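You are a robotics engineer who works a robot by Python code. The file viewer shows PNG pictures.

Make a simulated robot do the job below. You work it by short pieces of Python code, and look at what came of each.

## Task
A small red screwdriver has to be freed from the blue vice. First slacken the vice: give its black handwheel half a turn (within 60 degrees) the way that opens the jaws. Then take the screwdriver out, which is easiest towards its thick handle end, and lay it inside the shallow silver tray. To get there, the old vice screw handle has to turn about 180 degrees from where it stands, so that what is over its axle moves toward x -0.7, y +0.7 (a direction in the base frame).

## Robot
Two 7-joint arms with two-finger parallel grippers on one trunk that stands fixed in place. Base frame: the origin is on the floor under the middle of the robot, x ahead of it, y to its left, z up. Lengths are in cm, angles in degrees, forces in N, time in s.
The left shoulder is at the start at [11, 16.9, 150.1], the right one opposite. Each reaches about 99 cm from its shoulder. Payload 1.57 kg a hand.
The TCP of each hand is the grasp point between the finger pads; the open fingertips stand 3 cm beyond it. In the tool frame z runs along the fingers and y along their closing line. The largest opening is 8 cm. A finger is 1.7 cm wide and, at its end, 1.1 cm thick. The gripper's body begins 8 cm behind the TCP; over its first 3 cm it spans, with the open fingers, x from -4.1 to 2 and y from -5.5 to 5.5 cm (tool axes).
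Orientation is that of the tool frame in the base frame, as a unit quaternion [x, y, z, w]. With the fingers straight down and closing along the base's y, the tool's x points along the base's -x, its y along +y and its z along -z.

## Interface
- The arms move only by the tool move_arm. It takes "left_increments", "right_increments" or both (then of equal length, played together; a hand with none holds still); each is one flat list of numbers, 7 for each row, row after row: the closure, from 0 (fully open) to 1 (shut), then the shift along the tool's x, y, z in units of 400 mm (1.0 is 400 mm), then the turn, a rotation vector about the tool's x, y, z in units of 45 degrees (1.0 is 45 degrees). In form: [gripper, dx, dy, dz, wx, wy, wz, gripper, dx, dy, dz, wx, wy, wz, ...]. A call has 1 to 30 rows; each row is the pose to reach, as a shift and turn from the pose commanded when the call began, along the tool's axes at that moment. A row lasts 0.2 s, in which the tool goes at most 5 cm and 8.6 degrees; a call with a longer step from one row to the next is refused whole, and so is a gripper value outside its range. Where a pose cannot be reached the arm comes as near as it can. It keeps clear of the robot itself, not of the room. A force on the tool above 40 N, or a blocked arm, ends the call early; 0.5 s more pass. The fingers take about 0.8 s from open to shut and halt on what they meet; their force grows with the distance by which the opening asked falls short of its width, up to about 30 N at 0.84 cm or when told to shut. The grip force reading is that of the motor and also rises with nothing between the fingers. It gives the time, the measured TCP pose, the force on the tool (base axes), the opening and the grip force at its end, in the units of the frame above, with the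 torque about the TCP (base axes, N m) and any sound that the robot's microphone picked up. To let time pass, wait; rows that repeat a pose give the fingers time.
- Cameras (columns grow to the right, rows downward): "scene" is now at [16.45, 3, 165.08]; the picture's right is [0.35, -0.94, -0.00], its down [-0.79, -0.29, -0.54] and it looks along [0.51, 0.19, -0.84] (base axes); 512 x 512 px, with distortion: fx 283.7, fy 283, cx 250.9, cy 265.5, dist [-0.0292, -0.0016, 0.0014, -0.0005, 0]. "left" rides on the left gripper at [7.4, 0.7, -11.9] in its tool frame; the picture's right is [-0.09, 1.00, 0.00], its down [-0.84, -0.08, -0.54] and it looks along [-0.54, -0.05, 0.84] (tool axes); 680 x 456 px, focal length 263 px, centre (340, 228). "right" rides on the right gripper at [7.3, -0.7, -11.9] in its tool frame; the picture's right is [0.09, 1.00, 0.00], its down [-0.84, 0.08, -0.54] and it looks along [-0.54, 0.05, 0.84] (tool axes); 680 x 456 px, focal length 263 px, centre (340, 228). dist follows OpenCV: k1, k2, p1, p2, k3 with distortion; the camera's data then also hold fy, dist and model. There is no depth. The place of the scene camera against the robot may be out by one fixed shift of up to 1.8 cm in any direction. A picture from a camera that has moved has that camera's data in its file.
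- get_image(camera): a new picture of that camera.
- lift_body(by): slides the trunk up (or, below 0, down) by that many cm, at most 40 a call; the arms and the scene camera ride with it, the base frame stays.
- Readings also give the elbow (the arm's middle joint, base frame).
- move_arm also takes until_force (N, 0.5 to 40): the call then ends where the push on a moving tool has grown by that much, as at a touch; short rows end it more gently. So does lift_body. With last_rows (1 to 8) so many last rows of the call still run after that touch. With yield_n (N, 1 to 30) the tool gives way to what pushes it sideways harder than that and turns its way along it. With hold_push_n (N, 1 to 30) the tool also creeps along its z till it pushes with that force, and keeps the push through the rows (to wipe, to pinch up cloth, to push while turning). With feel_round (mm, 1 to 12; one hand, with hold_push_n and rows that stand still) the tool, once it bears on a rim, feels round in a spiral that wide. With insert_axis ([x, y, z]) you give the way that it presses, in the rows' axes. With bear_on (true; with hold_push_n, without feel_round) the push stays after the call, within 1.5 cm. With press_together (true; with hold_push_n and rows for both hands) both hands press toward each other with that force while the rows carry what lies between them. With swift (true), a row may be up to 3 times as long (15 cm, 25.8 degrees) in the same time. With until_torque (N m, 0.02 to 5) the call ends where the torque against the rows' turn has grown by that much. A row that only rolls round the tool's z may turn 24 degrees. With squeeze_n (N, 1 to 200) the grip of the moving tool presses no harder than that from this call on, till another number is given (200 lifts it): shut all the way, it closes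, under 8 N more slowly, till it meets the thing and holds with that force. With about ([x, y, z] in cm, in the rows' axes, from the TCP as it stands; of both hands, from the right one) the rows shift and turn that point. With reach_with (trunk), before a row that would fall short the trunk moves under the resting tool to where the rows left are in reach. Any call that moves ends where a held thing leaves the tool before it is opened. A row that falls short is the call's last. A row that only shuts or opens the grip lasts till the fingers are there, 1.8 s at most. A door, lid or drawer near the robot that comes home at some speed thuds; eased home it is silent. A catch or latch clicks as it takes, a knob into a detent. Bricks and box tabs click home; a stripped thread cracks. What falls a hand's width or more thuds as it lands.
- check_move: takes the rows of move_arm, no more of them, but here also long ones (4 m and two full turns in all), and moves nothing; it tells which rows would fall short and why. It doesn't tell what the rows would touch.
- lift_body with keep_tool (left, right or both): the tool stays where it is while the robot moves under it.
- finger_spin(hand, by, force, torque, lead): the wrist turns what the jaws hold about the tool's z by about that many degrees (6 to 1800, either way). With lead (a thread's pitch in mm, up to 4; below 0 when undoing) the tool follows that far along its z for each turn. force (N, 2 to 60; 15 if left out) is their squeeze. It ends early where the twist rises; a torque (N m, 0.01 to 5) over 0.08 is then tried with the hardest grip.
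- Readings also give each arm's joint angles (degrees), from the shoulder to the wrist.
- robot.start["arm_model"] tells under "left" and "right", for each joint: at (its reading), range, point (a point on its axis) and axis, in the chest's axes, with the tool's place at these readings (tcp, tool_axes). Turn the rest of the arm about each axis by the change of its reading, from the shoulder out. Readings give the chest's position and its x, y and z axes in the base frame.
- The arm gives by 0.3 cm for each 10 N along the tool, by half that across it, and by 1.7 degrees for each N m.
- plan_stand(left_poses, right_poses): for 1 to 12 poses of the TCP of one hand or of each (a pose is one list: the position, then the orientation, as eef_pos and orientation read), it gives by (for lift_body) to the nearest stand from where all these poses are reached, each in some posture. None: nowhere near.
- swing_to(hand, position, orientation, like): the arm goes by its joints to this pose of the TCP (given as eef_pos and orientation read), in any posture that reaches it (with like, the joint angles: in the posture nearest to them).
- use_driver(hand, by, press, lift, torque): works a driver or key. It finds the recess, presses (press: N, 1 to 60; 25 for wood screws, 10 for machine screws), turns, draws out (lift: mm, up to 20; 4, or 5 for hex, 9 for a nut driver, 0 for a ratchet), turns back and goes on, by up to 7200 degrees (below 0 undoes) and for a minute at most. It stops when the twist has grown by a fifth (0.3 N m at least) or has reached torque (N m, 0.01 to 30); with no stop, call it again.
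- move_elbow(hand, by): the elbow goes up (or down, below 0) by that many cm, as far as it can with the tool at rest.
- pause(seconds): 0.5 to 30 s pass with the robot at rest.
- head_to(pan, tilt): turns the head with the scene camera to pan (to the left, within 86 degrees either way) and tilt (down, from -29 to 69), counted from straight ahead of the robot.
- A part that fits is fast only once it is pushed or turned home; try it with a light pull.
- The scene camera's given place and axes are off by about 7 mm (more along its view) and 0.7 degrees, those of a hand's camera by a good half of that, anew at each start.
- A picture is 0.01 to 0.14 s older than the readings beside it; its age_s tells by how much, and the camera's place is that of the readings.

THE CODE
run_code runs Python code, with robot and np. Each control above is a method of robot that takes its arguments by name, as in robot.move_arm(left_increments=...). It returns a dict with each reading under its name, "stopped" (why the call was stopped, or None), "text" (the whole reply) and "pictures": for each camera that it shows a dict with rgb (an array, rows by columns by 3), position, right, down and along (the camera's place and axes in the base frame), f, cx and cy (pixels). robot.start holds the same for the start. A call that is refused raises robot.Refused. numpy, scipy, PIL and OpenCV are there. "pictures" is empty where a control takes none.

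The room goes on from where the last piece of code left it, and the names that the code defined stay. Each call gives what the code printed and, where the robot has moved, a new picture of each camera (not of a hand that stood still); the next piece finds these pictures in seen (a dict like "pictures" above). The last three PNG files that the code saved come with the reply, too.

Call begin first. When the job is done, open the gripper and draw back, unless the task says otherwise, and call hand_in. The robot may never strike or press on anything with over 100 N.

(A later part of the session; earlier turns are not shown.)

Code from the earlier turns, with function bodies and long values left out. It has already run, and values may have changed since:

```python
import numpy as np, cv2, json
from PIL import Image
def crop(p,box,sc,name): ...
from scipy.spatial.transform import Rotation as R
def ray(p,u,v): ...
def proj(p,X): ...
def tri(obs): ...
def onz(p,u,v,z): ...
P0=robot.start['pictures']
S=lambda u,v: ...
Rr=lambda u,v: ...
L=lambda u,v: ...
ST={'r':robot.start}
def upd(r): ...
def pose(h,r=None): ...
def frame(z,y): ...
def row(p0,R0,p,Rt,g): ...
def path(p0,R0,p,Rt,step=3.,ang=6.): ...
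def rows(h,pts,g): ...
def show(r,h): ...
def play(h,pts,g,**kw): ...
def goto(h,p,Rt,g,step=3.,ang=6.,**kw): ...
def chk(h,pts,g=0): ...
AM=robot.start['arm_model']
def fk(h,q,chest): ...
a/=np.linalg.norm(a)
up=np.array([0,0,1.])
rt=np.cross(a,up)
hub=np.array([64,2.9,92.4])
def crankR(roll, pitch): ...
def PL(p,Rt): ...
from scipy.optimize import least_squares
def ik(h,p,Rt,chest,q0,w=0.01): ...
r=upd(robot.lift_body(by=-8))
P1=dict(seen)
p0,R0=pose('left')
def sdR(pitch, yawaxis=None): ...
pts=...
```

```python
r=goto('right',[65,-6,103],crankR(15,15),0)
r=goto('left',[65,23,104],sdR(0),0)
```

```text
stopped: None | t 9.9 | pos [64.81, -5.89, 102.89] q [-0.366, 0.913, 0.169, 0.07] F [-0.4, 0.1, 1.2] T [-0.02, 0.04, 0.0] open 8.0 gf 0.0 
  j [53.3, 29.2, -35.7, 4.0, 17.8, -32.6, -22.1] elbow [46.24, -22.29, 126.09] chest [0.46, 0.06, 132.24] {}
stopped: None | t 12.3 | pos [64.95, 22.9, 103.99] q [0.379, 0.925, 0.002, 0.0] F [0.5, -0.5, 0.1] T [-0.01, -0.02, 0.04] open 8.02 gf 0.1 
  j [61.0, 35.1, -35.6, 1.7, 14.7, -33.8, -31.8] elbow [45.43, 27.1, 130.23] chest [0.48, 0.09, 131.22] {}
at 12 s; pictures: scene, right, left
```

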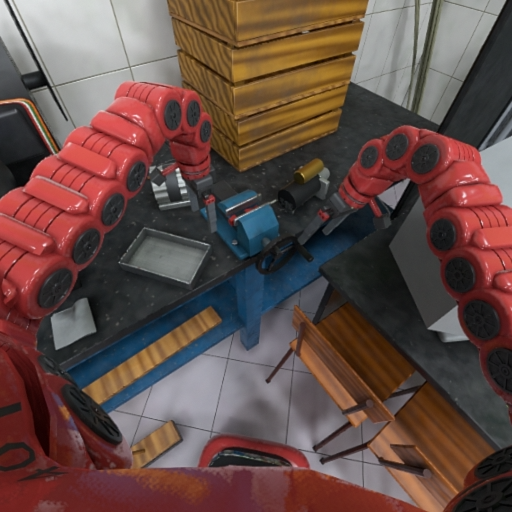

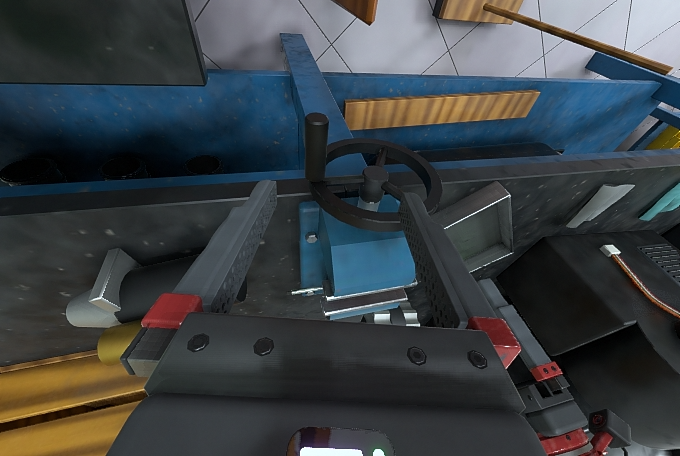

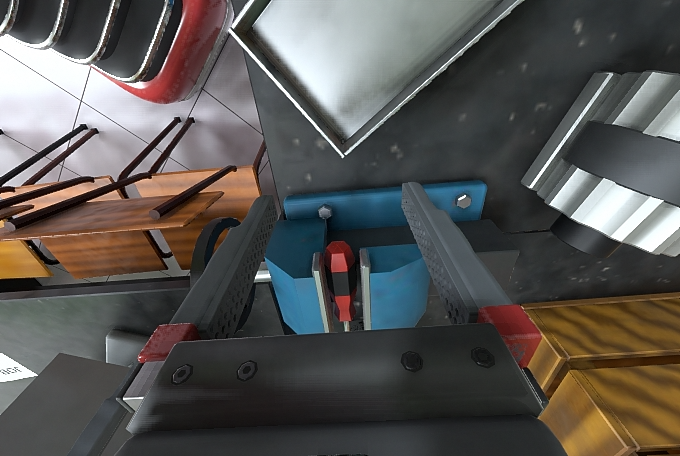

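```python
P2=dict(seen)
def cropg(p,box,sc,name,gamma=1.,grid=10):
    im=p['rgb'][box[1]:box[3],box[0]:box[2]].astype(float)/255
    im=(im**gamma*255).astype(np.uint8);im=cv2.resize(im,None,fx=sc,fy=sc,interpolation=cv2.INTER_CUBIC)
    for u in range(-(-box[0]//grid)*grid,box[2],grid):
        x=int((u-box[0]+.5)*sc);cv2.line(im,(x,0),(x,8),(255,255,0),1);cv2.putText(im,str(u),(x-12,20),0,.4,(255,255,0),1)
    for v in range(-(-box[1]//grid)*grid,box[3],grid):
        y=int((v-box[1]+.5)*sc);cv2.line(im,(0,y),(8,y),(255,255,0),1);cv2.putText(im,str(v),(10,y+4),0,.4,(255,255,0),1)
    Image.fromarray(im).save(name)
cropg(P2['right'],(280,100,460,330),5,'a.png',.6)
cropg(P2['left'],(280,200,410,340),8,'b.png',.7)
cropg(P1['left'],(50,100,260,290),5,'c.png',.6)
```

```text
at 12 s; pictures: a.png, b.png, c.png
```

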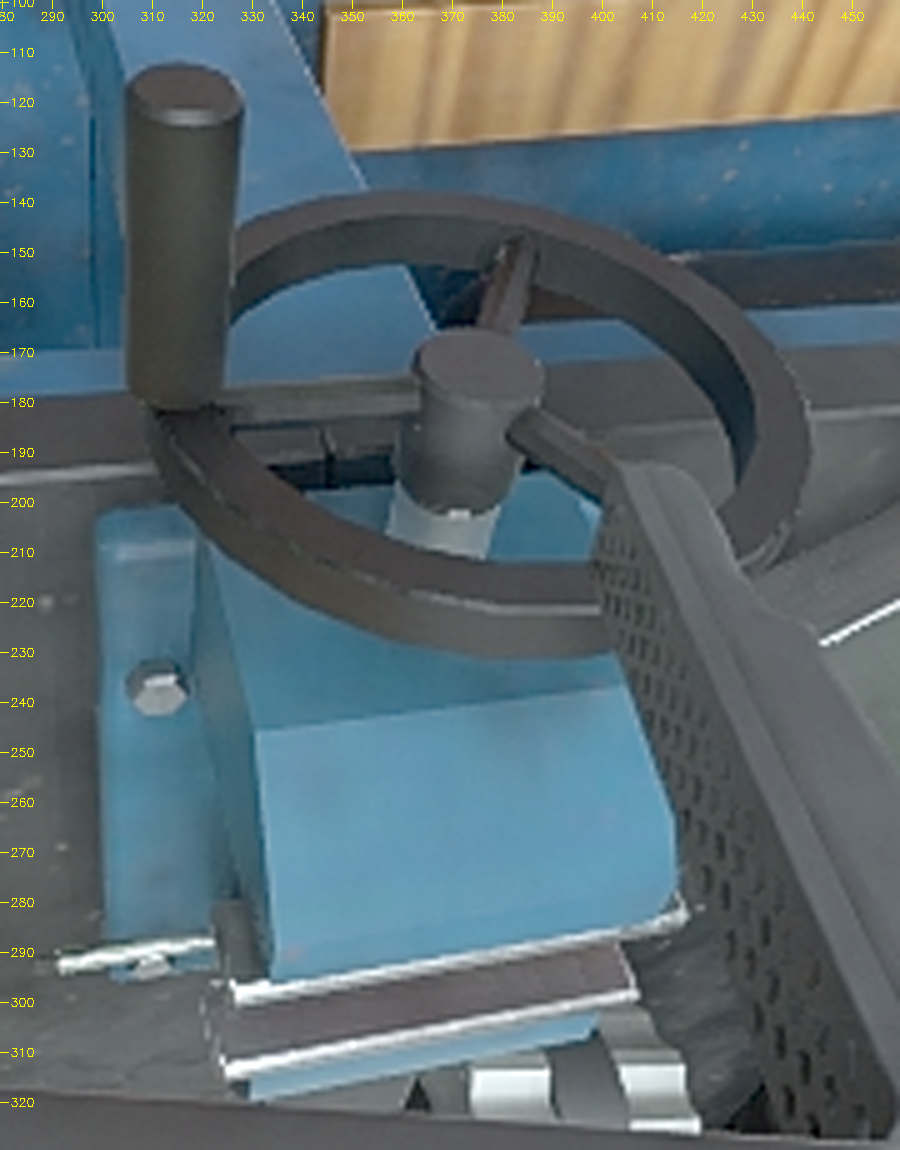

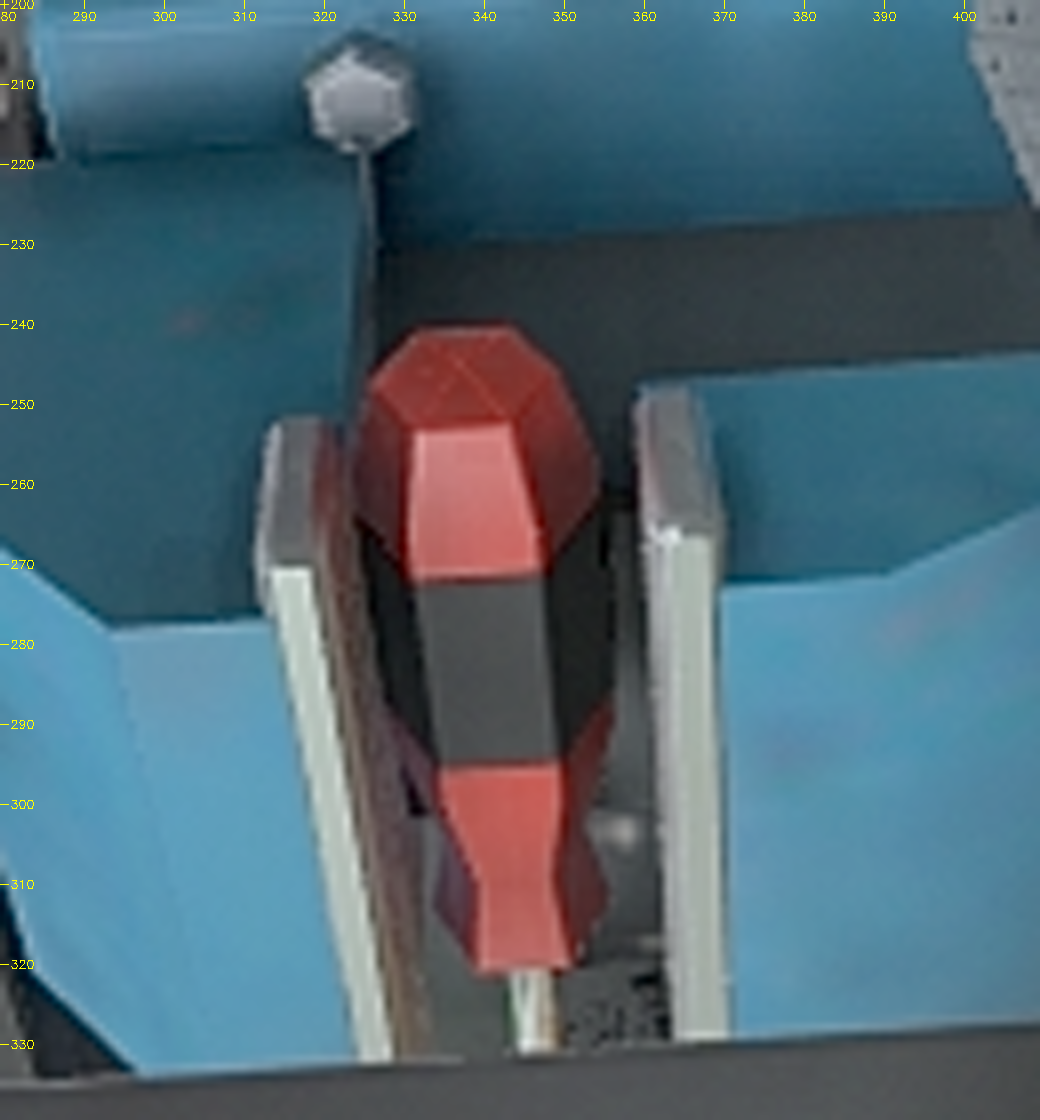

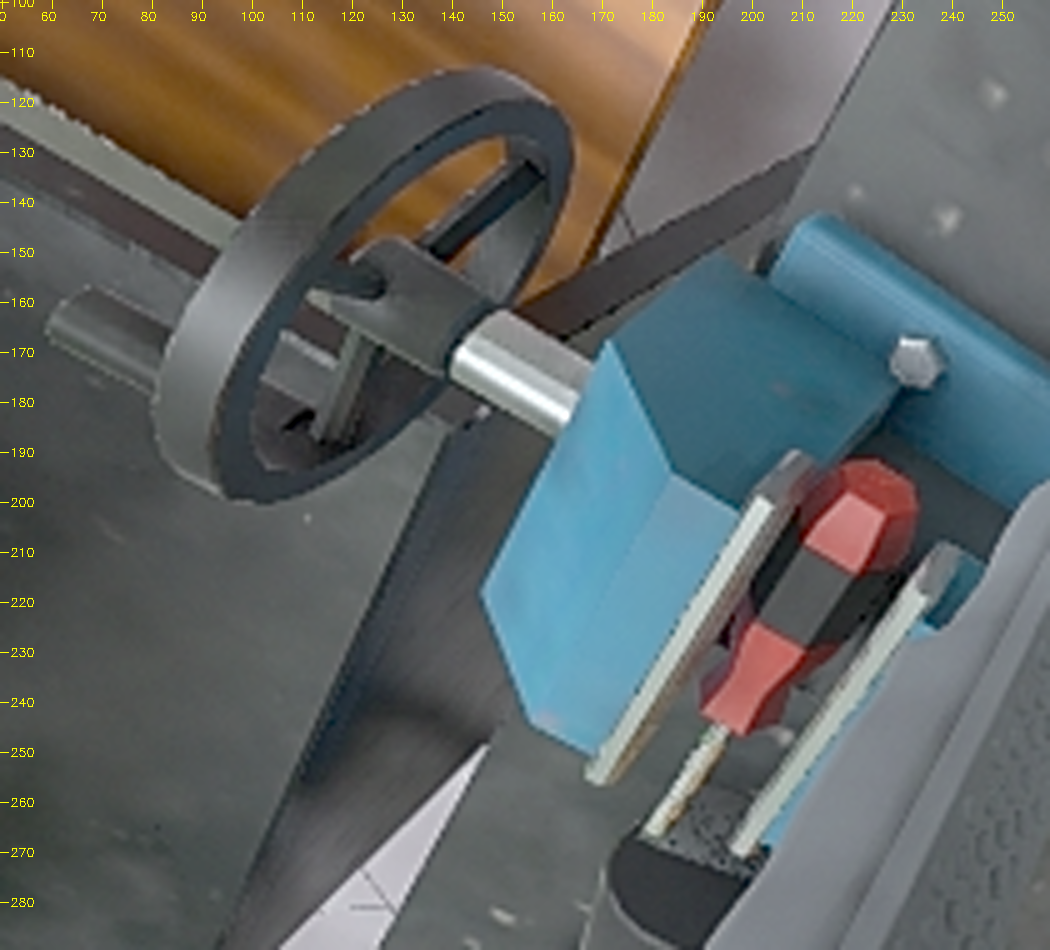

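```python
cropg(P1['right'],(420,20,650,260),5,'a.png',.6)
cropg(P0['right'],(400,20,600,230),5,'b.png',.6)
cropg(P0['left'],(90,90,280,260),5,'c.png',.6)
```

```text
at 12 s; pictures: a.png, b.png, c.png
```

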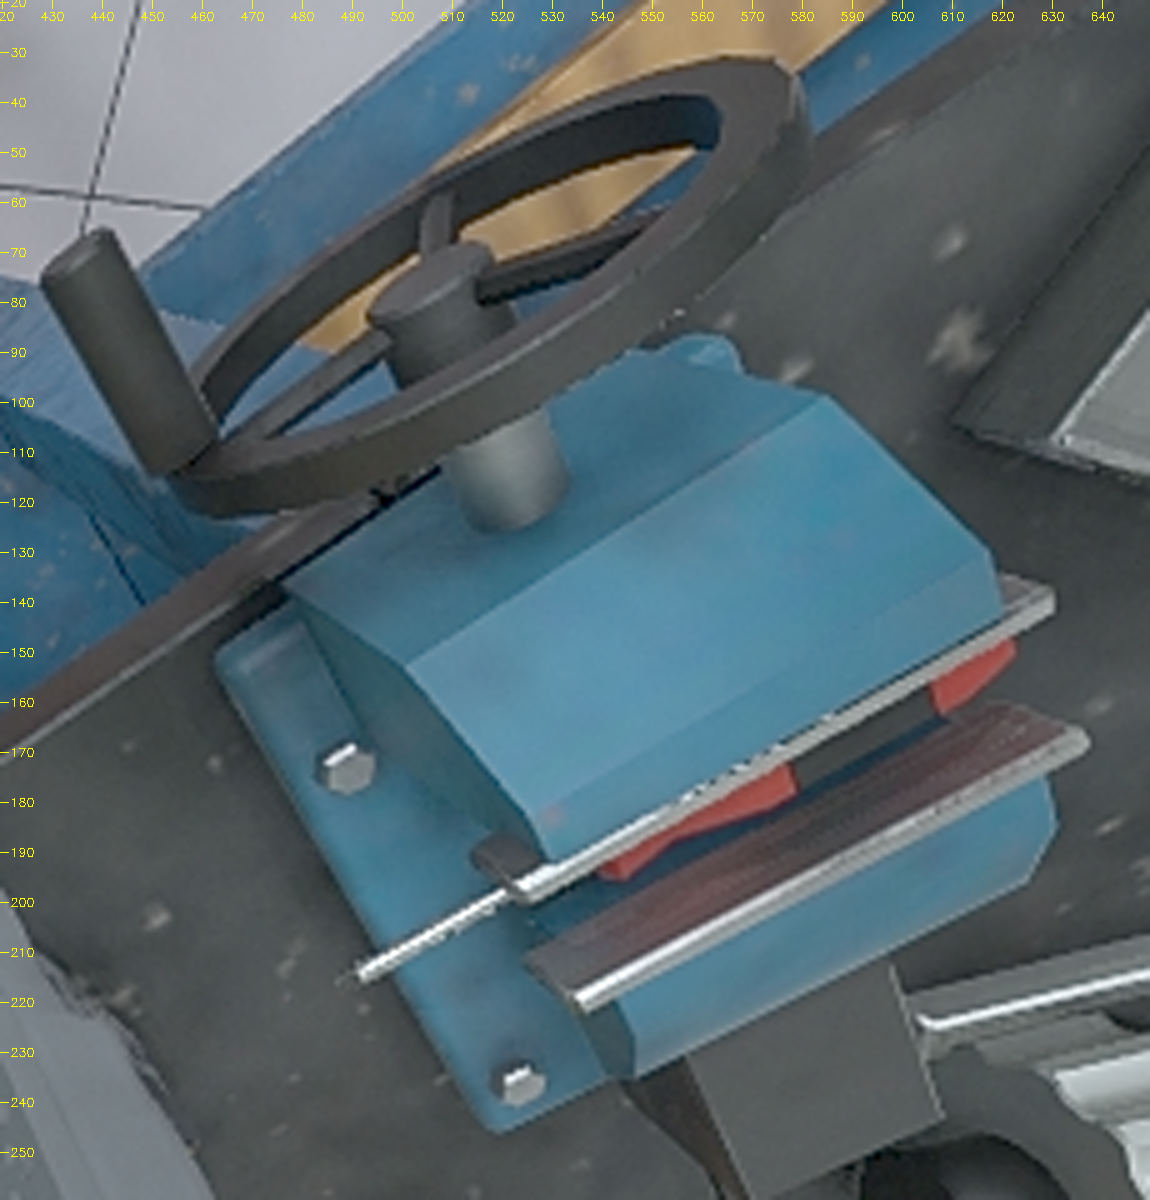

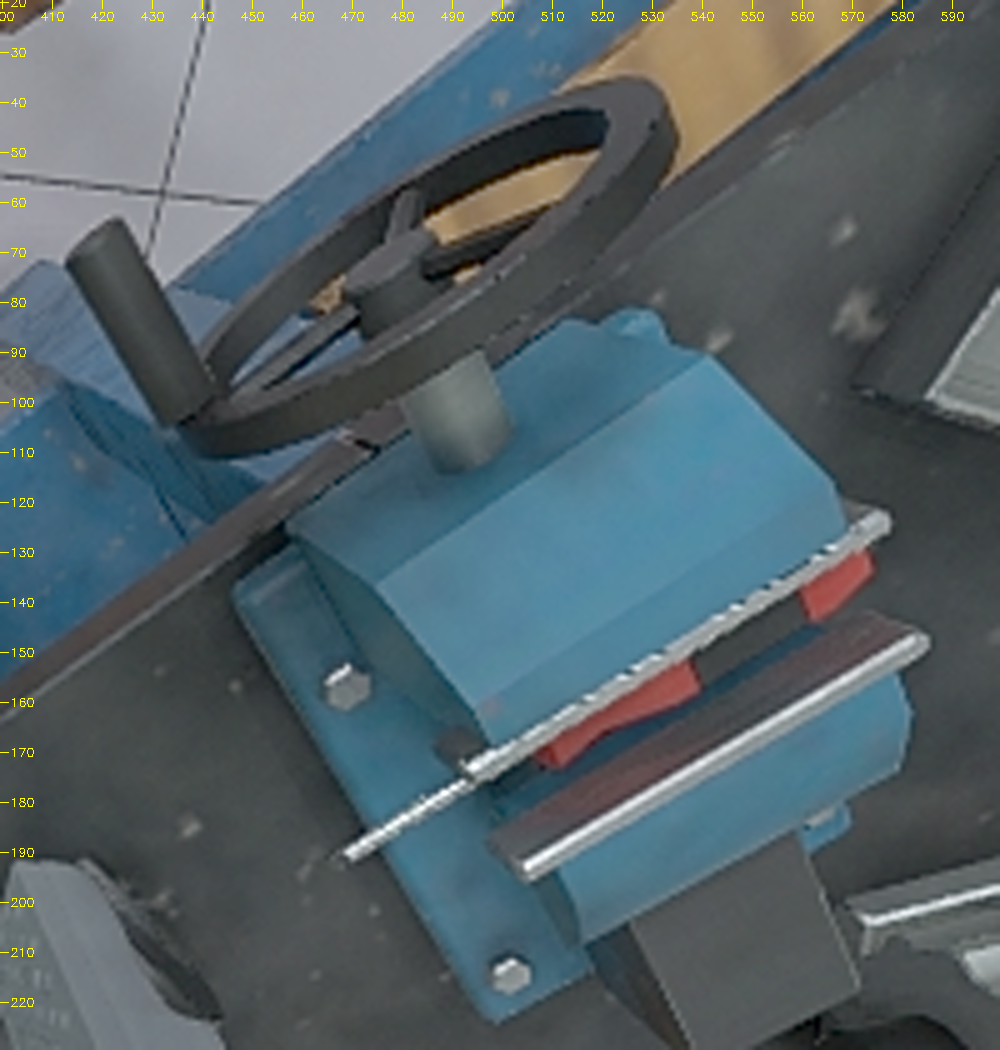

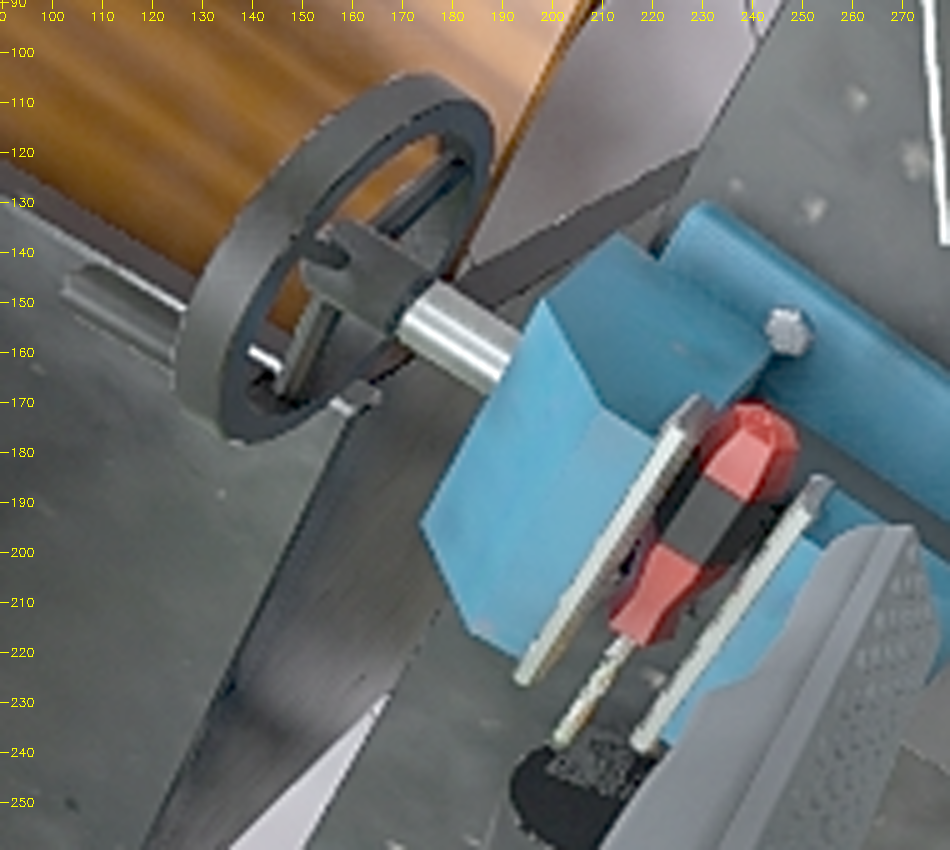

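```python
def V(h,p,box,sc,d): return (h,p,{k:(box[0]+x/sc-.5,box[1]+y/sc-.5) for k,(x,y) in d.items()})
views=[
V('right',P0['right'],(400,20),5,dict(peg=(95,240),hub=(390,263),bR1=(348,688),bR2=(511,975),nj_t=(470,772),nj_h=(885,521),fj_t=(527,872),fj_h=(925,641),tip=(345,857),BR=(376,583),BL=(708,354),sd1=(815,620),sd2=(702,695))),
V('right',P1['right'],(420,20),5,dict(peg=(76,256),hub=(430,281),bR1=(349,770),bR2=(521,1085),nj_t=(518,895),nj_h=(1051,603),fj_t=(580,1003),fj_h=(1085,738),tip=(357,976),BR=(406,665),BL=(825,394),sd1=(945,714),sd2=(800,789))),
V('right',P2['right'],(280,100),5,dict(peg=(186,95),hub=(480,367),bR1=(158,692),bR2=(152,965),nj_t=(235,996),nj_h=(686,914),fj_t=(225,1073),fj_h=(637,994),tip=(57,965),BR=(257,732))),
V('left',P0['left'],(90,90),5,dict(bL1=(788,331),nj_h=(682,424),nj_t=(521,682),fj_h=(808,506),fj_t=(640,748),tip=(558,745),BL=(545,298),BR=(421,524),sd1=(747,502),sd2=(698,566),sd1n=(703,473),sd2n=(655,540),e_f=(772,445),e_n=(738,428))),
V('left',P1['left'],(50,100),5,dict(bL1=(917,362),nj_h=(765,500),nj_t=(594,782),fj_h=(925,591),fj_t=(740,853),tip=(650,836),BL=(610,340),BR=(481,596),sd1=(855,573),sd2=(802,650),sd1n=(803,541),sd2n=(753,620),e_f=(884,510),e_n=(845,490))),
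V('left',P2['left'],(280,200),8,dict(bL1=(360,102),nj_h=(291,570),fj_h=(685,535),sd1=(541,574),sd2=(560,761),sd1n=(412,581),sd2n=(439,768),e_f=(511,423),e_n=(414,430))),
]
def corr(p,c):
    M=np.c_[p['right'],p['down'],p['along']];M2=M@R.from_rotvec(np.radians(c[3:])).as_matrix()
    q=dict(p);q['position']=np.array(p['position'])+M@c[:3];q['right'],q['down'],q['along']=M2.T;return q
def BA(views,extra=None):
    names=sorted({k for v in views for k in v[2]});names=[n for n in names if sum(n in v[2] for v in views)>1]
    X0=np.array([tri([(v[1],*v[2][n]) for v in views if n in v[2]])[0] for n in names])
    def f(x):
        C={'right':x[:6],'left':x[6:12]};X=dict(zip(names,x[12:].reshape(-1,3)));res=[x[:12]/np.array([.25,.25,.25,.3,.3,.3]*2)]
        for h,p,d in views:
            q=corr(p,C[h])
            for n in d:
                if n in X: res.append((proj(q,X[n])-d[n])/.6)
        if extra: res.append(extra(C,X))
        return np.concatenate(res)
    s=least_squares(f,np.r_[np.zeros(12),X0.ravel()],loss='soft_l1')
    print('rms',np.sqrt(np.mean(s.fun[12:]**2))*.6,'R',s.x[:6],'L',s.x[6:12])
    return {'right':s.x[:6],'left':s.x[6:12]},dict(zip(names,s.x[12:].reshape(-1,3)))
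CC,X=BA(views)
for k,v in X.items(): print(k,v,' a,rt:',round(v@a,2),round(v@rt,2))
for k1,k2 in[('nj_t','nj_h'),('fj_t','fj_h'),('BR','BL'),('bR2','bR1')]:
    d=X[k1]-X[k2];print(k1,k2,d,np.linalg.norm(d),np.degrees(np.arctan2(d[1],d[0])))
```

```text
rms 0.38237382587905994 R [ 0.09 -0.03 -0.57 -0.34 -0.29 -0.23] L [-0.01  0.02 -0.01  0.59 -0.21  0.13]
BL [64.95 11.13 95.44]  a,rt: 53.42 38.59
BR [71.95  4.11 95.55]  a,rt: 53.3 48.5
bL1 [68.61 15.61 88.29]  a,rt: 59.18 38.07
bR1 [76.86  7.55 89.39]  a,rt: 59.2 49.6
bR2 [88.   18.68 89.43]  a,rt: 74.94 49.76
e_f [69.84 17.42 96.92]  a,rt: 61.33 37.68
e_n [69.49 16.1  96.04]  a,rt: 60.14 38.35
fj_h [71.24 18.71 98.89]  a,rt: 63.23 37.77
fj_t [79.5  10.51 98.89]  a,rt: 63.16 49.41
hub [63.64  2.81 92.14]  a,rt: 46.56 43.48
nj_h [68.29 15.65 98.96]  a,rt: 58.99 37.81
nj_t [76.51  7.39 98.89]  a,rt: 58.83 49.46
peg [63.86 -6.18 92.96]  a,rt: 40.29 49.93
sd1 [71.27 16.38 97.6 ]  a,rt: 61.59 39.42
sd1n [70.45 14.96 97.03]  a,rt: 60.01 39.84
sd2 [73.51 14.09 97.53]  a,rt: 61.53 42.63
sd2n [72.77 12.6  96.9 ]  a,rt: 59.94 43.14
tip [80.55  5.97 96.41]  a,rt: 60.65 53.34
nj_t nj_h [ 8.21 -8.27 -0.08] 11.654559302574116 -45.188693346024955
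fj_t fj_h [ 8.26 -8.2  -0.01] 11.639764015836418 -44.79571486800964
BR BL [ 7.   -7.02  0.11] 9.914082060161679 -45.098720366119196
bR2 bR1 [11.14 11.13  0.04] 15.744138961720873 44.97633906679677
at 12 s; pictures: none, as the robot has not moved
```

```python
a=np.array([1,1,0.])/2**.5;rt=np.cross(a,up)
def W(A,Rr_,z): return a*A+rt*Rr_+up*z
def loc(p): return np.array([p@a,p@rt,p[2]])
for k,v in X.items(): print(k,loc(v))
hubc=loc(X['hub']);RC=6.55;TH0=7.2
def pegp(th,A): return W(A,hubc[1]+RC*np.cos(np.radians(th)),hubc[2]+RC*np.sin(np.radians(th)))
def circ(c,r,n=60): return [c+r*(rt*np.cos(t)+up*np.sin(t)) for t in np.linspace(0,2*np.pi,n)]
def overlay(p,h,box,sc,name,curves,gamma=.6):
    q=corr(p,CC[h]) if h in CC else p
    im=p['rgb'][box[1]:box[3],box[0]:box[2]].astype(float)/255
    im=(im**gamma*255).astype(np.uint8);im=cv2.resize(im,None,fx=sc,fy=sc,interpolation=cv2.INTER_CUBIC)
    for c in curves:
        uv=np.array([(proj(q,x)-box[:2]+.5)*sc for x in c]);cv2.polylines(im,[uv.astype(np.int32)],False,(255,255,0),1)
    Image.fromarray(im).save(name)
def fingers(h,r=None):
    r=r or ST['r'];p,Rt=pose(h,r);o=r[h+'_opening']/2;out=[]
    for s_ in(-1,1):
        out.append([p+Rt.apply([x,s_*y,z]) for x,y,z in[(.85,o,-3),(.85,o,3),(-.85,o,3),(-.85,o,-3),(-.85,o,3),(-.85,o+1.1,3),(.85,o+1.1,3),(.85,o,3)]])
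    return out
def wheel(th):
    c=W(46.9,*hubc[1:]);return [circ(c,7.1),circ(c,6.0),circ(c+a*1.2,7.1),circ(pegp(th,40.79),.95),circ(pegp(th,46.7),.95),circ(W(*hubc),1.3)]
overlay(P2['right'],'right',(230,100,460,260),5,'a.png',wheel(TH0)+fingers('right'))
overlay(P1['right'],'right',(420,20,600,140),5,'b.png',wheel(TH0))
overlay(P2['left'],'left',(230,170,450,300),5,'c.png',fingers('left'))
```

```text
BL [53.8  38.06 95.44]
BR [53.78 47.97 95.55]
bL1 [59.55 37.48 88.29]
bR1 [59.69 49.01 89.39]
bR2 [75.43 49.02 89.43]
e_f [61.7  37.07 96.92]
e_n [60.52 37.75 96.04]
fj_h [63.6  37.15 98.89]
fj_t [63.64 48.79 98.89]
hub [46.99 43.02 92.14]
nj_h [59.36 37.22 98.96]
nj_t [59.32 48.88 98.89]
peg [40.79 49.53 92.96]
sd1 [61.98 38.81 97.6 ]
sd1n [60.4  39.24 97.03]
sd2 [61.95 42.02 97.53]
sd2n [60.36 42.55 96.9 ]
tip [61.18 52.74 96.41]
at 12 s; pictures: a.png, b.png, c.png
```

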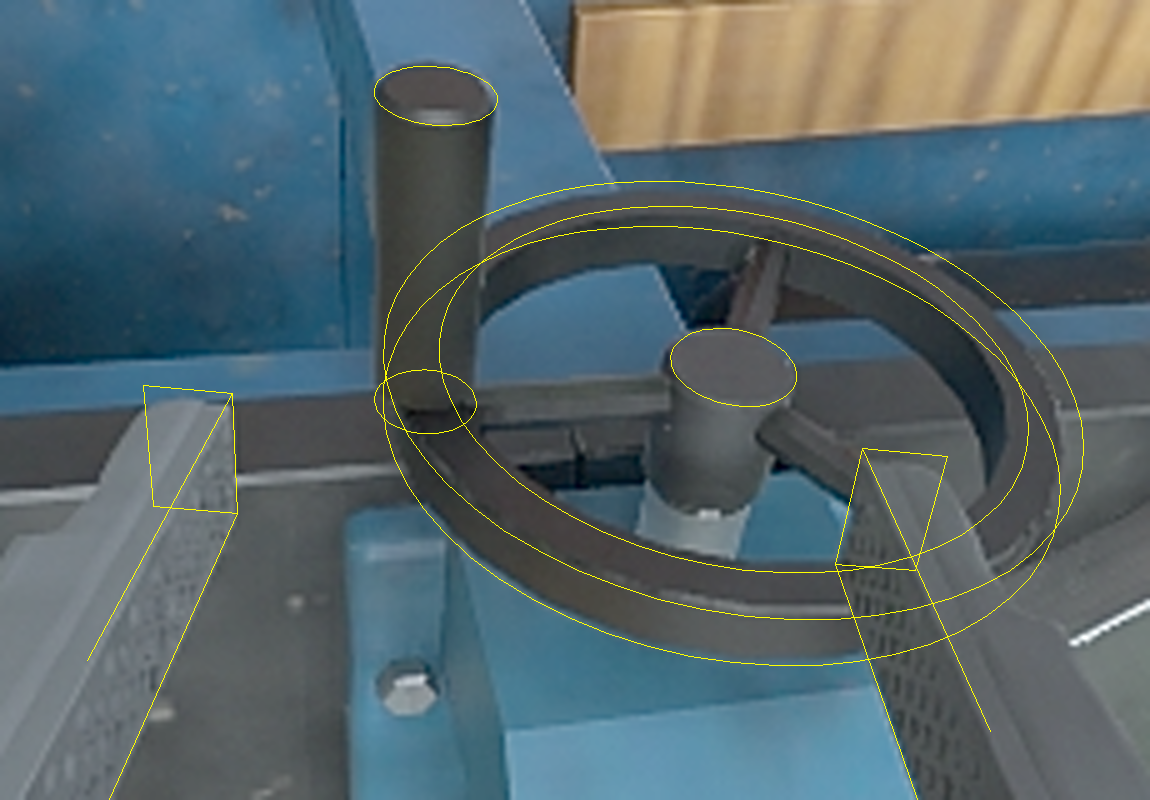

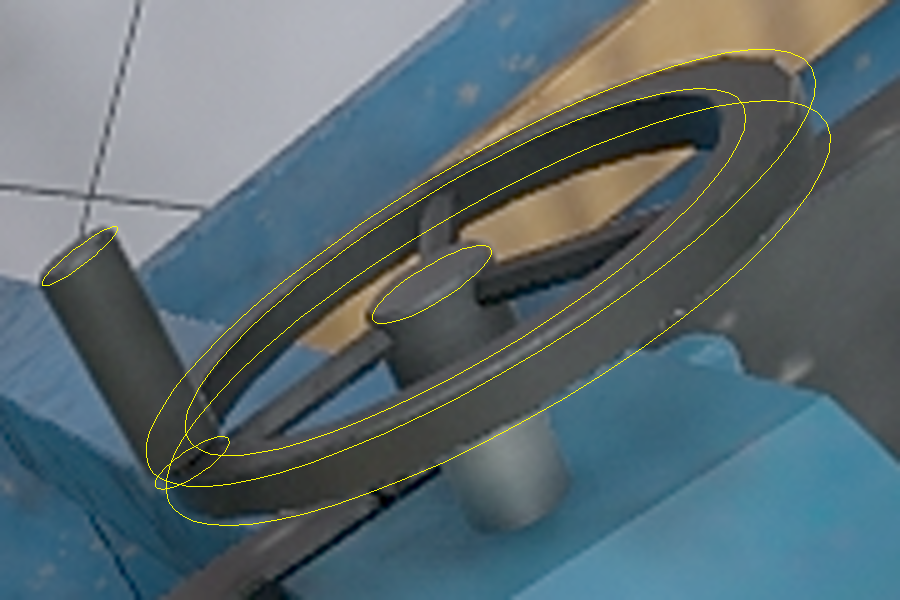

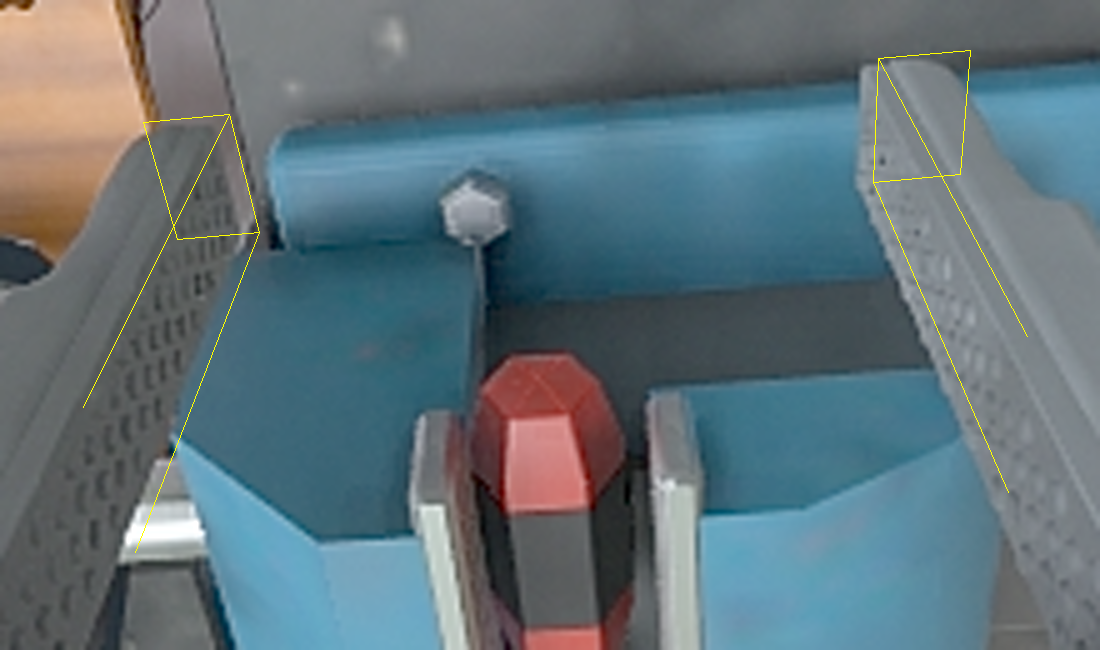

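```python
hubc=np.array([46.99,43.12,92.14]);RC=6.45;TH0=7.3;AG=43.0
Rg=crankR(28,15);zg=Rg.apply([0,0,1])
pg=pegp(TH0,AG)-0.5*zg
p0,R0=pose('right')
pts=path(p0,R0,pg-6*zg,Rg)+path(pg-6*zg,Rg,pg,Rg)
chk('right',pts)
def arc(th0,th1,ro0,ro1,n,depth=.5,pitch=15):
    out=[]
    for i in range(1,n+1):
        Rt=crankR(ro0+(ro1-ro0)*i/n,pitch);out.append((pegp(th0+(th1-th0)*i/n,AG)-depth*Rt.apply([0,0,1]),Rt))
    return out
chk('right',pts+arc(TH0,TH0+45,28,-17,8))
chk('right',pts+arc(TH0,TH0+180,28,-10,18))
```

```text
every row is in reach
every row is in reach
right hand would fall short: row 13, 14, 15, 16, 17, 18, 19, 20, 21, 22, 23, 24 (row 13: joint 3, 6 at its end (1 is at the shoulder); short by 0.9 cm and 2.0 degrees; another posture of the arm reaches the last pose; with reach_with the robot looks for a place from which the rows are in reach)
at 12 s; pictures: scene
```

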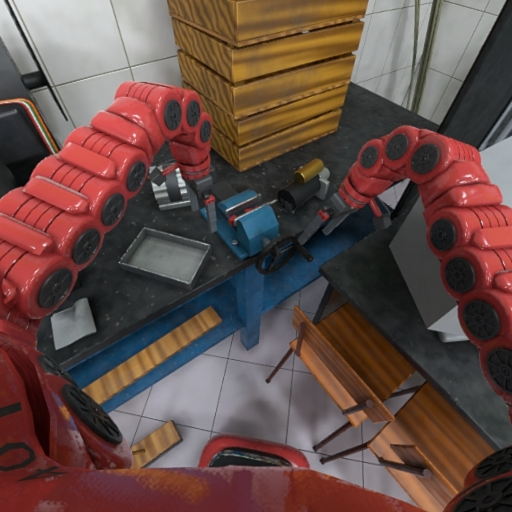

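```python
def ikm(h,p,Rt,ch,q0,m=0.5):
    lo,hi=np.array(AM[h]['range']).T;lo=lo+m;hi=hi-m
    def f(q):
        pp,RR,_=fk(h,q,ch);return np.r_[pp-p,20*(RR*Rt.inv()).as_rotvec(),1e-3*(q-q0)]
    s=least_squares(f,np.clip(q0,lo+.1,hi-.1),bounds=(lo,hi),max_nfev=40);return s.x,np.linalg.norm(s.fun[:6])
for cz in(139,136,133):
  ch=np.array([.46,.05,cz])
  for pitch in(5,15):
    print('chest',cz,'pitch',pitch)
    for th in(7,50,97,145,187):
        s_=''
        for ro in range(40,-41,-10):
            Rt=crankR(ro,pitch);q,e=ikm('right',pegp(th,AG)-.5*Rt.apply([0,0,1]),Rt,ch,np.array([10,30,-20,-7,10,-22,-10.]))
            s_+=' %4d'%ro if e<.1 else '    .'
        print('  th %3d'%th,s_)
```

```text
chest 139 pitch 5
  th   7     .    .   20   10    0  -10  -20  -30  -40
  th  50     .   30   20   10    0  -10  -20  -30  -40
  th  97    40   30   20   10    0  -10  -20  -30  -40
  th 145    40   30   20   10    0  -10  -20  -30  -40
  th 187    40   30   20   10    0  -10  -20  -30  -40
chest 139 pitch 15
  th   7     .   30   20   10    0  -10  -20  -30  -40
  th  50    40   30   20   10    0  -10  -20  -30  -40
  th  97    40   30   20   10    0  -10  -20  -30    .
  th 145    40   30   20   10    0  -10  -20  -30  -40
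  th 187    40   30   20   10    0  -10  -20  -30  -40
chest 136 pitch 5
  th   7     .    .   20   10    0  -10  -20  -30  -40
  th  50     .   30   20   10    0  -10  -20  -30  -40
  th  97    40   30   20   10    0  -10  -20  -30  -40
  th 145    40   30   20   10    0  -10  -20  -30  -40
  th 187    40   30   20   10    0  -10  -20  -30  -40
chest 136 pitch 15
  th   7     .   30   20   10    0  -10  -20  -30  -40
  th  50    40   30   20   10    0  -10  -20  -30    .
  th  97    40   30   20   10    0  -10  -20  -30    .
  th 145    40   30   20   10    0  -10  -20    .    .
  th 187    40   30   20   10    0  -10  -20  -30  -40
chest 133 pitch 5
  th   7     .    .   20   10    0  -10  -20  -30  -40
  th  50     .   30   20   10    0  -10  -20  -30  -40
  th  97    40   30   20   10    0  -10    .  -30  -40
  th 145    40   30   20   10    0  -10  -20  -30  -40
  th 187    40   30   20   10    0  -10  -20  -30  -40
chest 133 pitch 15
  th   7     .   30   20   10    0  -10  -20  -30  -40
  th  50    40   30   20   10    0  -10  -20  -30    .
  th  97    40   30   20   10    .    .    .  -30    .
  th 145    40   30   20   10    0  -10  -20    .    .
  th 187    40   30   20   10    0  -10  -20    .    .
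at 12 s; pictures: none, as the robot has not moved
```

```python
r=upd(robot.lift_body(by=7.5));show(r,'right');show(r,'left')
Rg=crankR(25,15);zg=Rg.apply([0,0,1]);pg=pegp(TH0,AG)-0.5*zg
p0,R0=pose('right')
pts=path(p0,R0,pg-6*zg,Rg)
c=chk('right',pts+path(pg-6*zg,Rg,pg,Rg)+arc(TH0,TH0+180,25,-10,18))
if 'every row' in c['text']: r=play('right',pts,0.3)
```

```text
stopped: None | t 13.9 | pos [64.95, -5.96, 110.31] q [-0.366, 0.912, 0.17, 0.071] F [-0.2, -0.3, 0.3] T [-0.02, -0.01, 0.01] open 8.0 gf 0.0 
  j [53.1, 29.4, -35.6, 4.2, 18.6, -32.9, -21.7] elbow [46.11, -22.67, 133.06] chest [0.58, 0.01, 138.98] {}
stopped: None | t 13.9 | pos [64.99, 23.15, 111.41] q [0.379, 0.926, 0.001, 0.0] F [-0.5, 0.3, -1.0] T [0.01, 0.03, 0.01] open 8.02 gf 0.0 
  j [61.3, 34.8, -35.8, 1.9, 13.8, -33.8, -31.8] elbow [45.36, 27.06, 137.77] chest [0.58, 0.01, 138.98] {}
right hand would fall short: row 14, 15, 16, 17, 18, 19, 20, 21, 22, 23, 24, 25 (row 14: joint 2, 3 at its end (1 is at the shoulder); short by 1.3 cm and 2.0 degrees; another posture of the arm reaches the last pose; with reach_with the robot looks for a place from which the rows are in reach)
at 14 s; pictures: scene, right, left
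```

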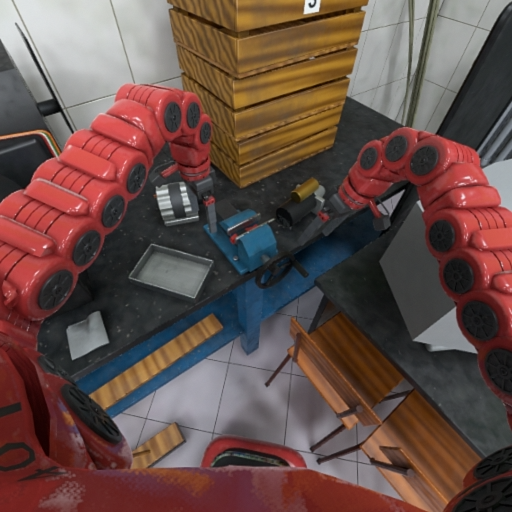

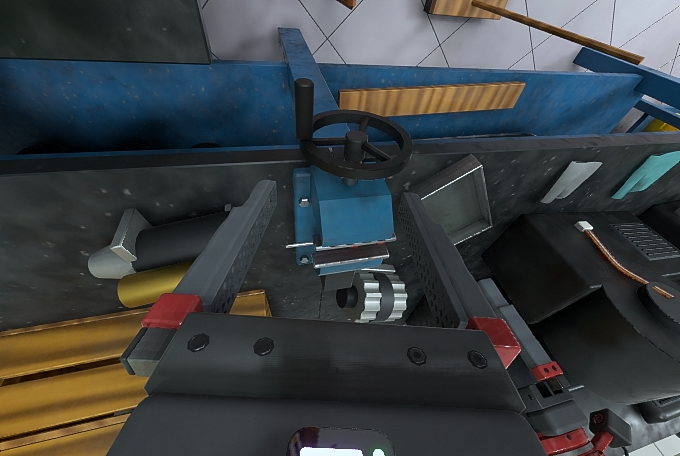

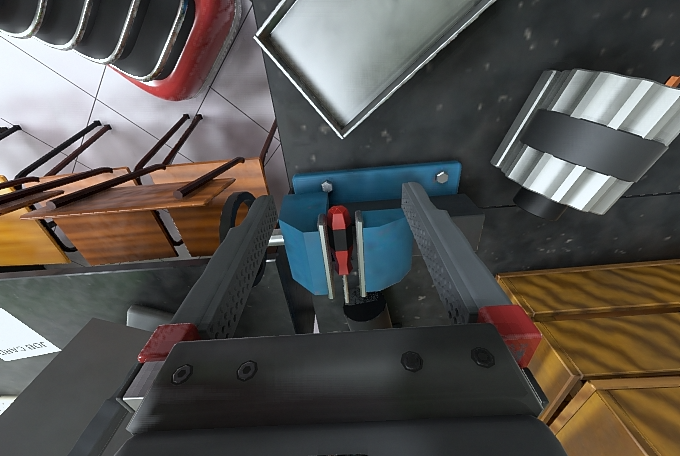

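```python
P3=dict(seen)
r=play('right',pts,0.3)
p0,R0=pose('right')
for pitch in(15,8):
  for ro0,ro1 in[(25,25),(20,0),(25,-30)]:
    Rg=crankR(ro0,pitch);zg=Rg.apply([0,0,1]);pg=pegp(TH0,AG)-0.5*zg
    print(pitch,ro0,ro1);c=chk('right',path(p0,R0,pg,Rg)+arc(TH0,TH0+180,ro0,ro1,18,pitch=pitch))
```

```text
stopped: None | t 16.1 | pos [66.02, -7.66, 98.81] q [-0.342, 0.907, 0.244, 0.036] F [-0.8, -0.5, 0.1] T [-0.01, 0.04, 0.0] open 5.6 gf 0.0 
  j [34.8, 25.6, -20.2, 2.4, 19.8, -31.0, -35.9] elbow [49.73, -23.45, 125.3] chest [0.54, -0.01, 138.98] {}
15 25 25
every row is in reach
15 20 0
every row is in reach
15 25 -30
every row is in reach
8 25 25
right hand would fall short: row 3 (row 3: the arm can't take that pose from this posture; short by 0.4 cm and 0.0 degrees; another posture of the arm reaches the last pose; with reach_with the robot looks for a place from which the rows are in reach)
8 20 0
every row is in reach
8 25 -30
right hand would fall short: row 3 (row 3: the arm can't take that pose from this posture; short by 0.4 cm and 0.0 degrees; another posture of the arm reaches the last pose; with reach_with the robot looks for a place from which the rows are in reach)
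at 16 s; pictures: scene, right
```

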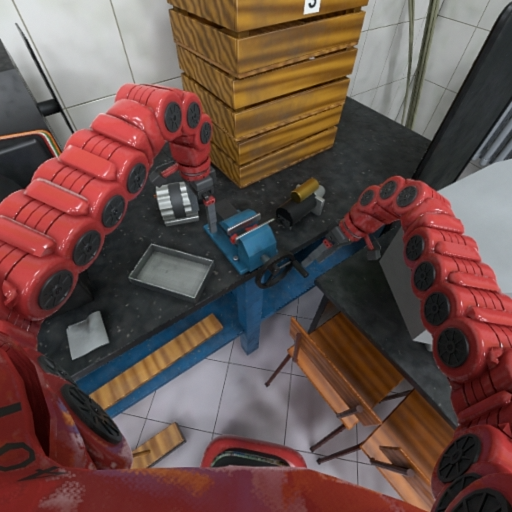

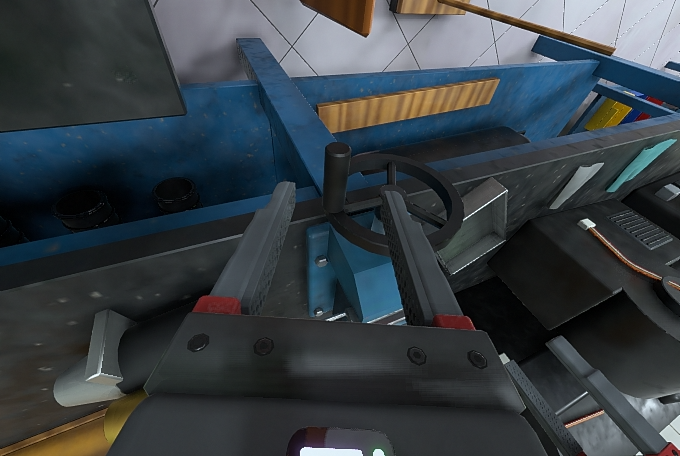

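```python
P4=dict(seen)
def wheel(th):
    c=W(46.9,*hubc[1:]);return [circ(c,6.9),circ(c,5.8),circ(pegp(th,40.79),.92),circ(pegp(th,46.5),.92),circ(W(*hubc),1.3)]
overlay(P4['right'],'right',(270,120,480,280),5,'a.png',wheel(TH0)+fingers('right'))
Rg=crankR(22,15);zg=Rg.apply([0,0,1]);pg=pegp(TH0,AG)-0.5*zg
r=goto('right',pg,Rg,0.3,step=1.5,until_force=6)
print(pg)
```

```text
stopped: None | t 19.0 | pos [65.12, -5.01, 93.49] q [-0.35, 0.908, 0.227, 0.044] F [0.4, 0.5, 0.7] T [0.01, 0.0, 0.02] open 5.6 gf 0.1 
  j [33.3, 24.7, -21.1, 0.5, 16.2, -27.1, -36.8] elbow [49.2, -21.18, 122.72] chest [0.55, 0.02, 138.98] {}
[65.46 -4.83 93.41]
at 19 s; pictures: scene, right, a.png
```

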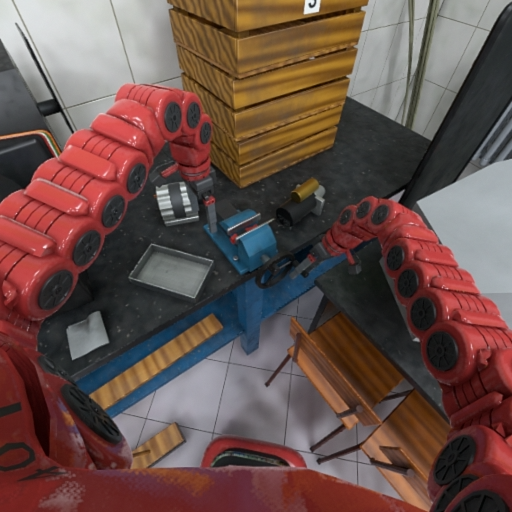

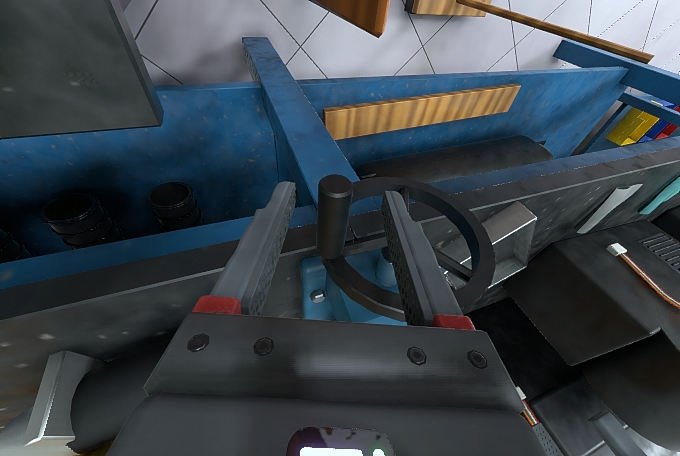

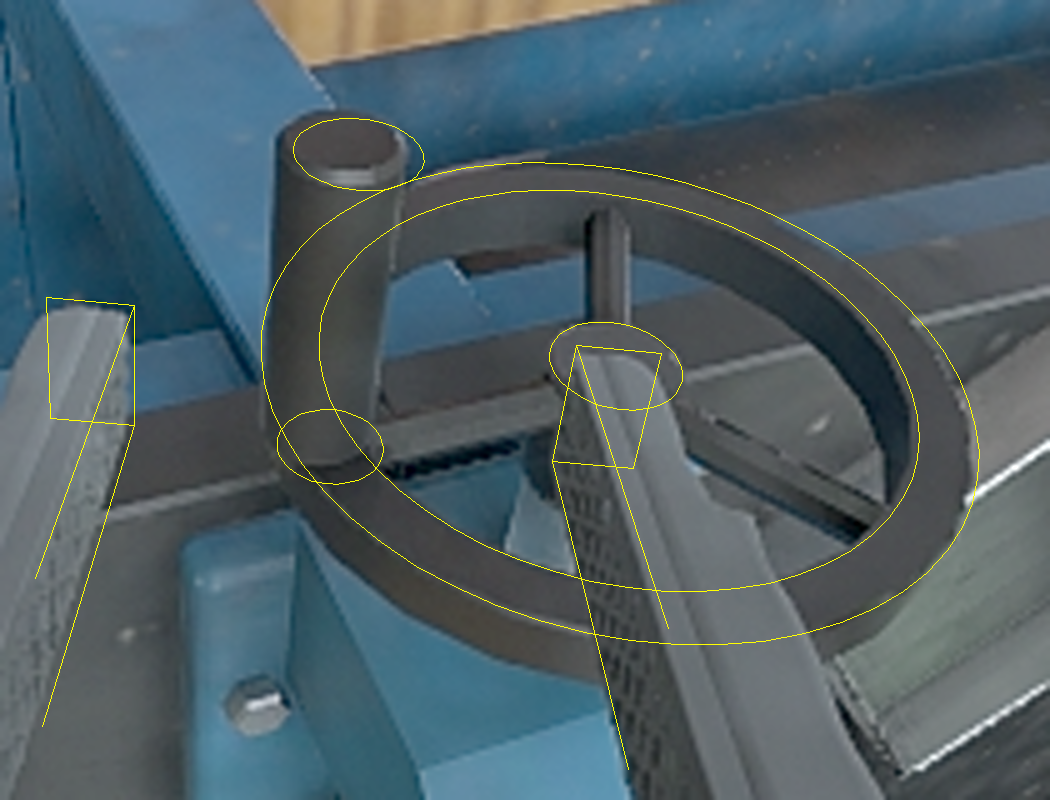

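```python
P5=dict(seen)
overlay(P5['right'],'right',(270,150,510,330),4,'a.png',wheel(TH0)+fingers('right'))
r=upd(robot.move_arm(right_increments=[0.5,-.3/40,-.3/40,0,0,0,0]*3));show(r,'right')
r=upd(robot.move_arm(right_increments=[1,0,0,0,0,0,0]*5,squeeze_n=18));show(r,'right')
print(loc(pose('right')[0]))
```

```text
stopped: None | t 19.8 | pos [65.81, -4.93, 93.44] q [-0.349, 0.908, 0.226, 0.044] F [0.0, -0.3, -0.3] T [0.02, 0.05, -0.03] open 3.99 gf 0.0 
  j [30.3, 24.5, -19.3, 1.1, 16.5, -27.6, -37.3] elbow [49.46, -20.46, 122.22] chest [0.57, 0.02, 138.98] {}
stopped: None | t 21.9 | pos [65.76, -4.96, 93.42] q [-0.349, 0.908, 0.227, 0.043] F [-3.7, -2.0, 1.1] T [-0.05, 0.09, 0.03] open 1.87 gf 17.5 
  j [29.6, 24.4, -18.8, 1.2, 16.6, -27.8, -37.4] elbow [49.46, -20.53, 122.19] chest [0.29, 0.06, 138.82] {}
[42.99 50.01 93.42]
at 22 s; pictures: scene, right, a.png
```

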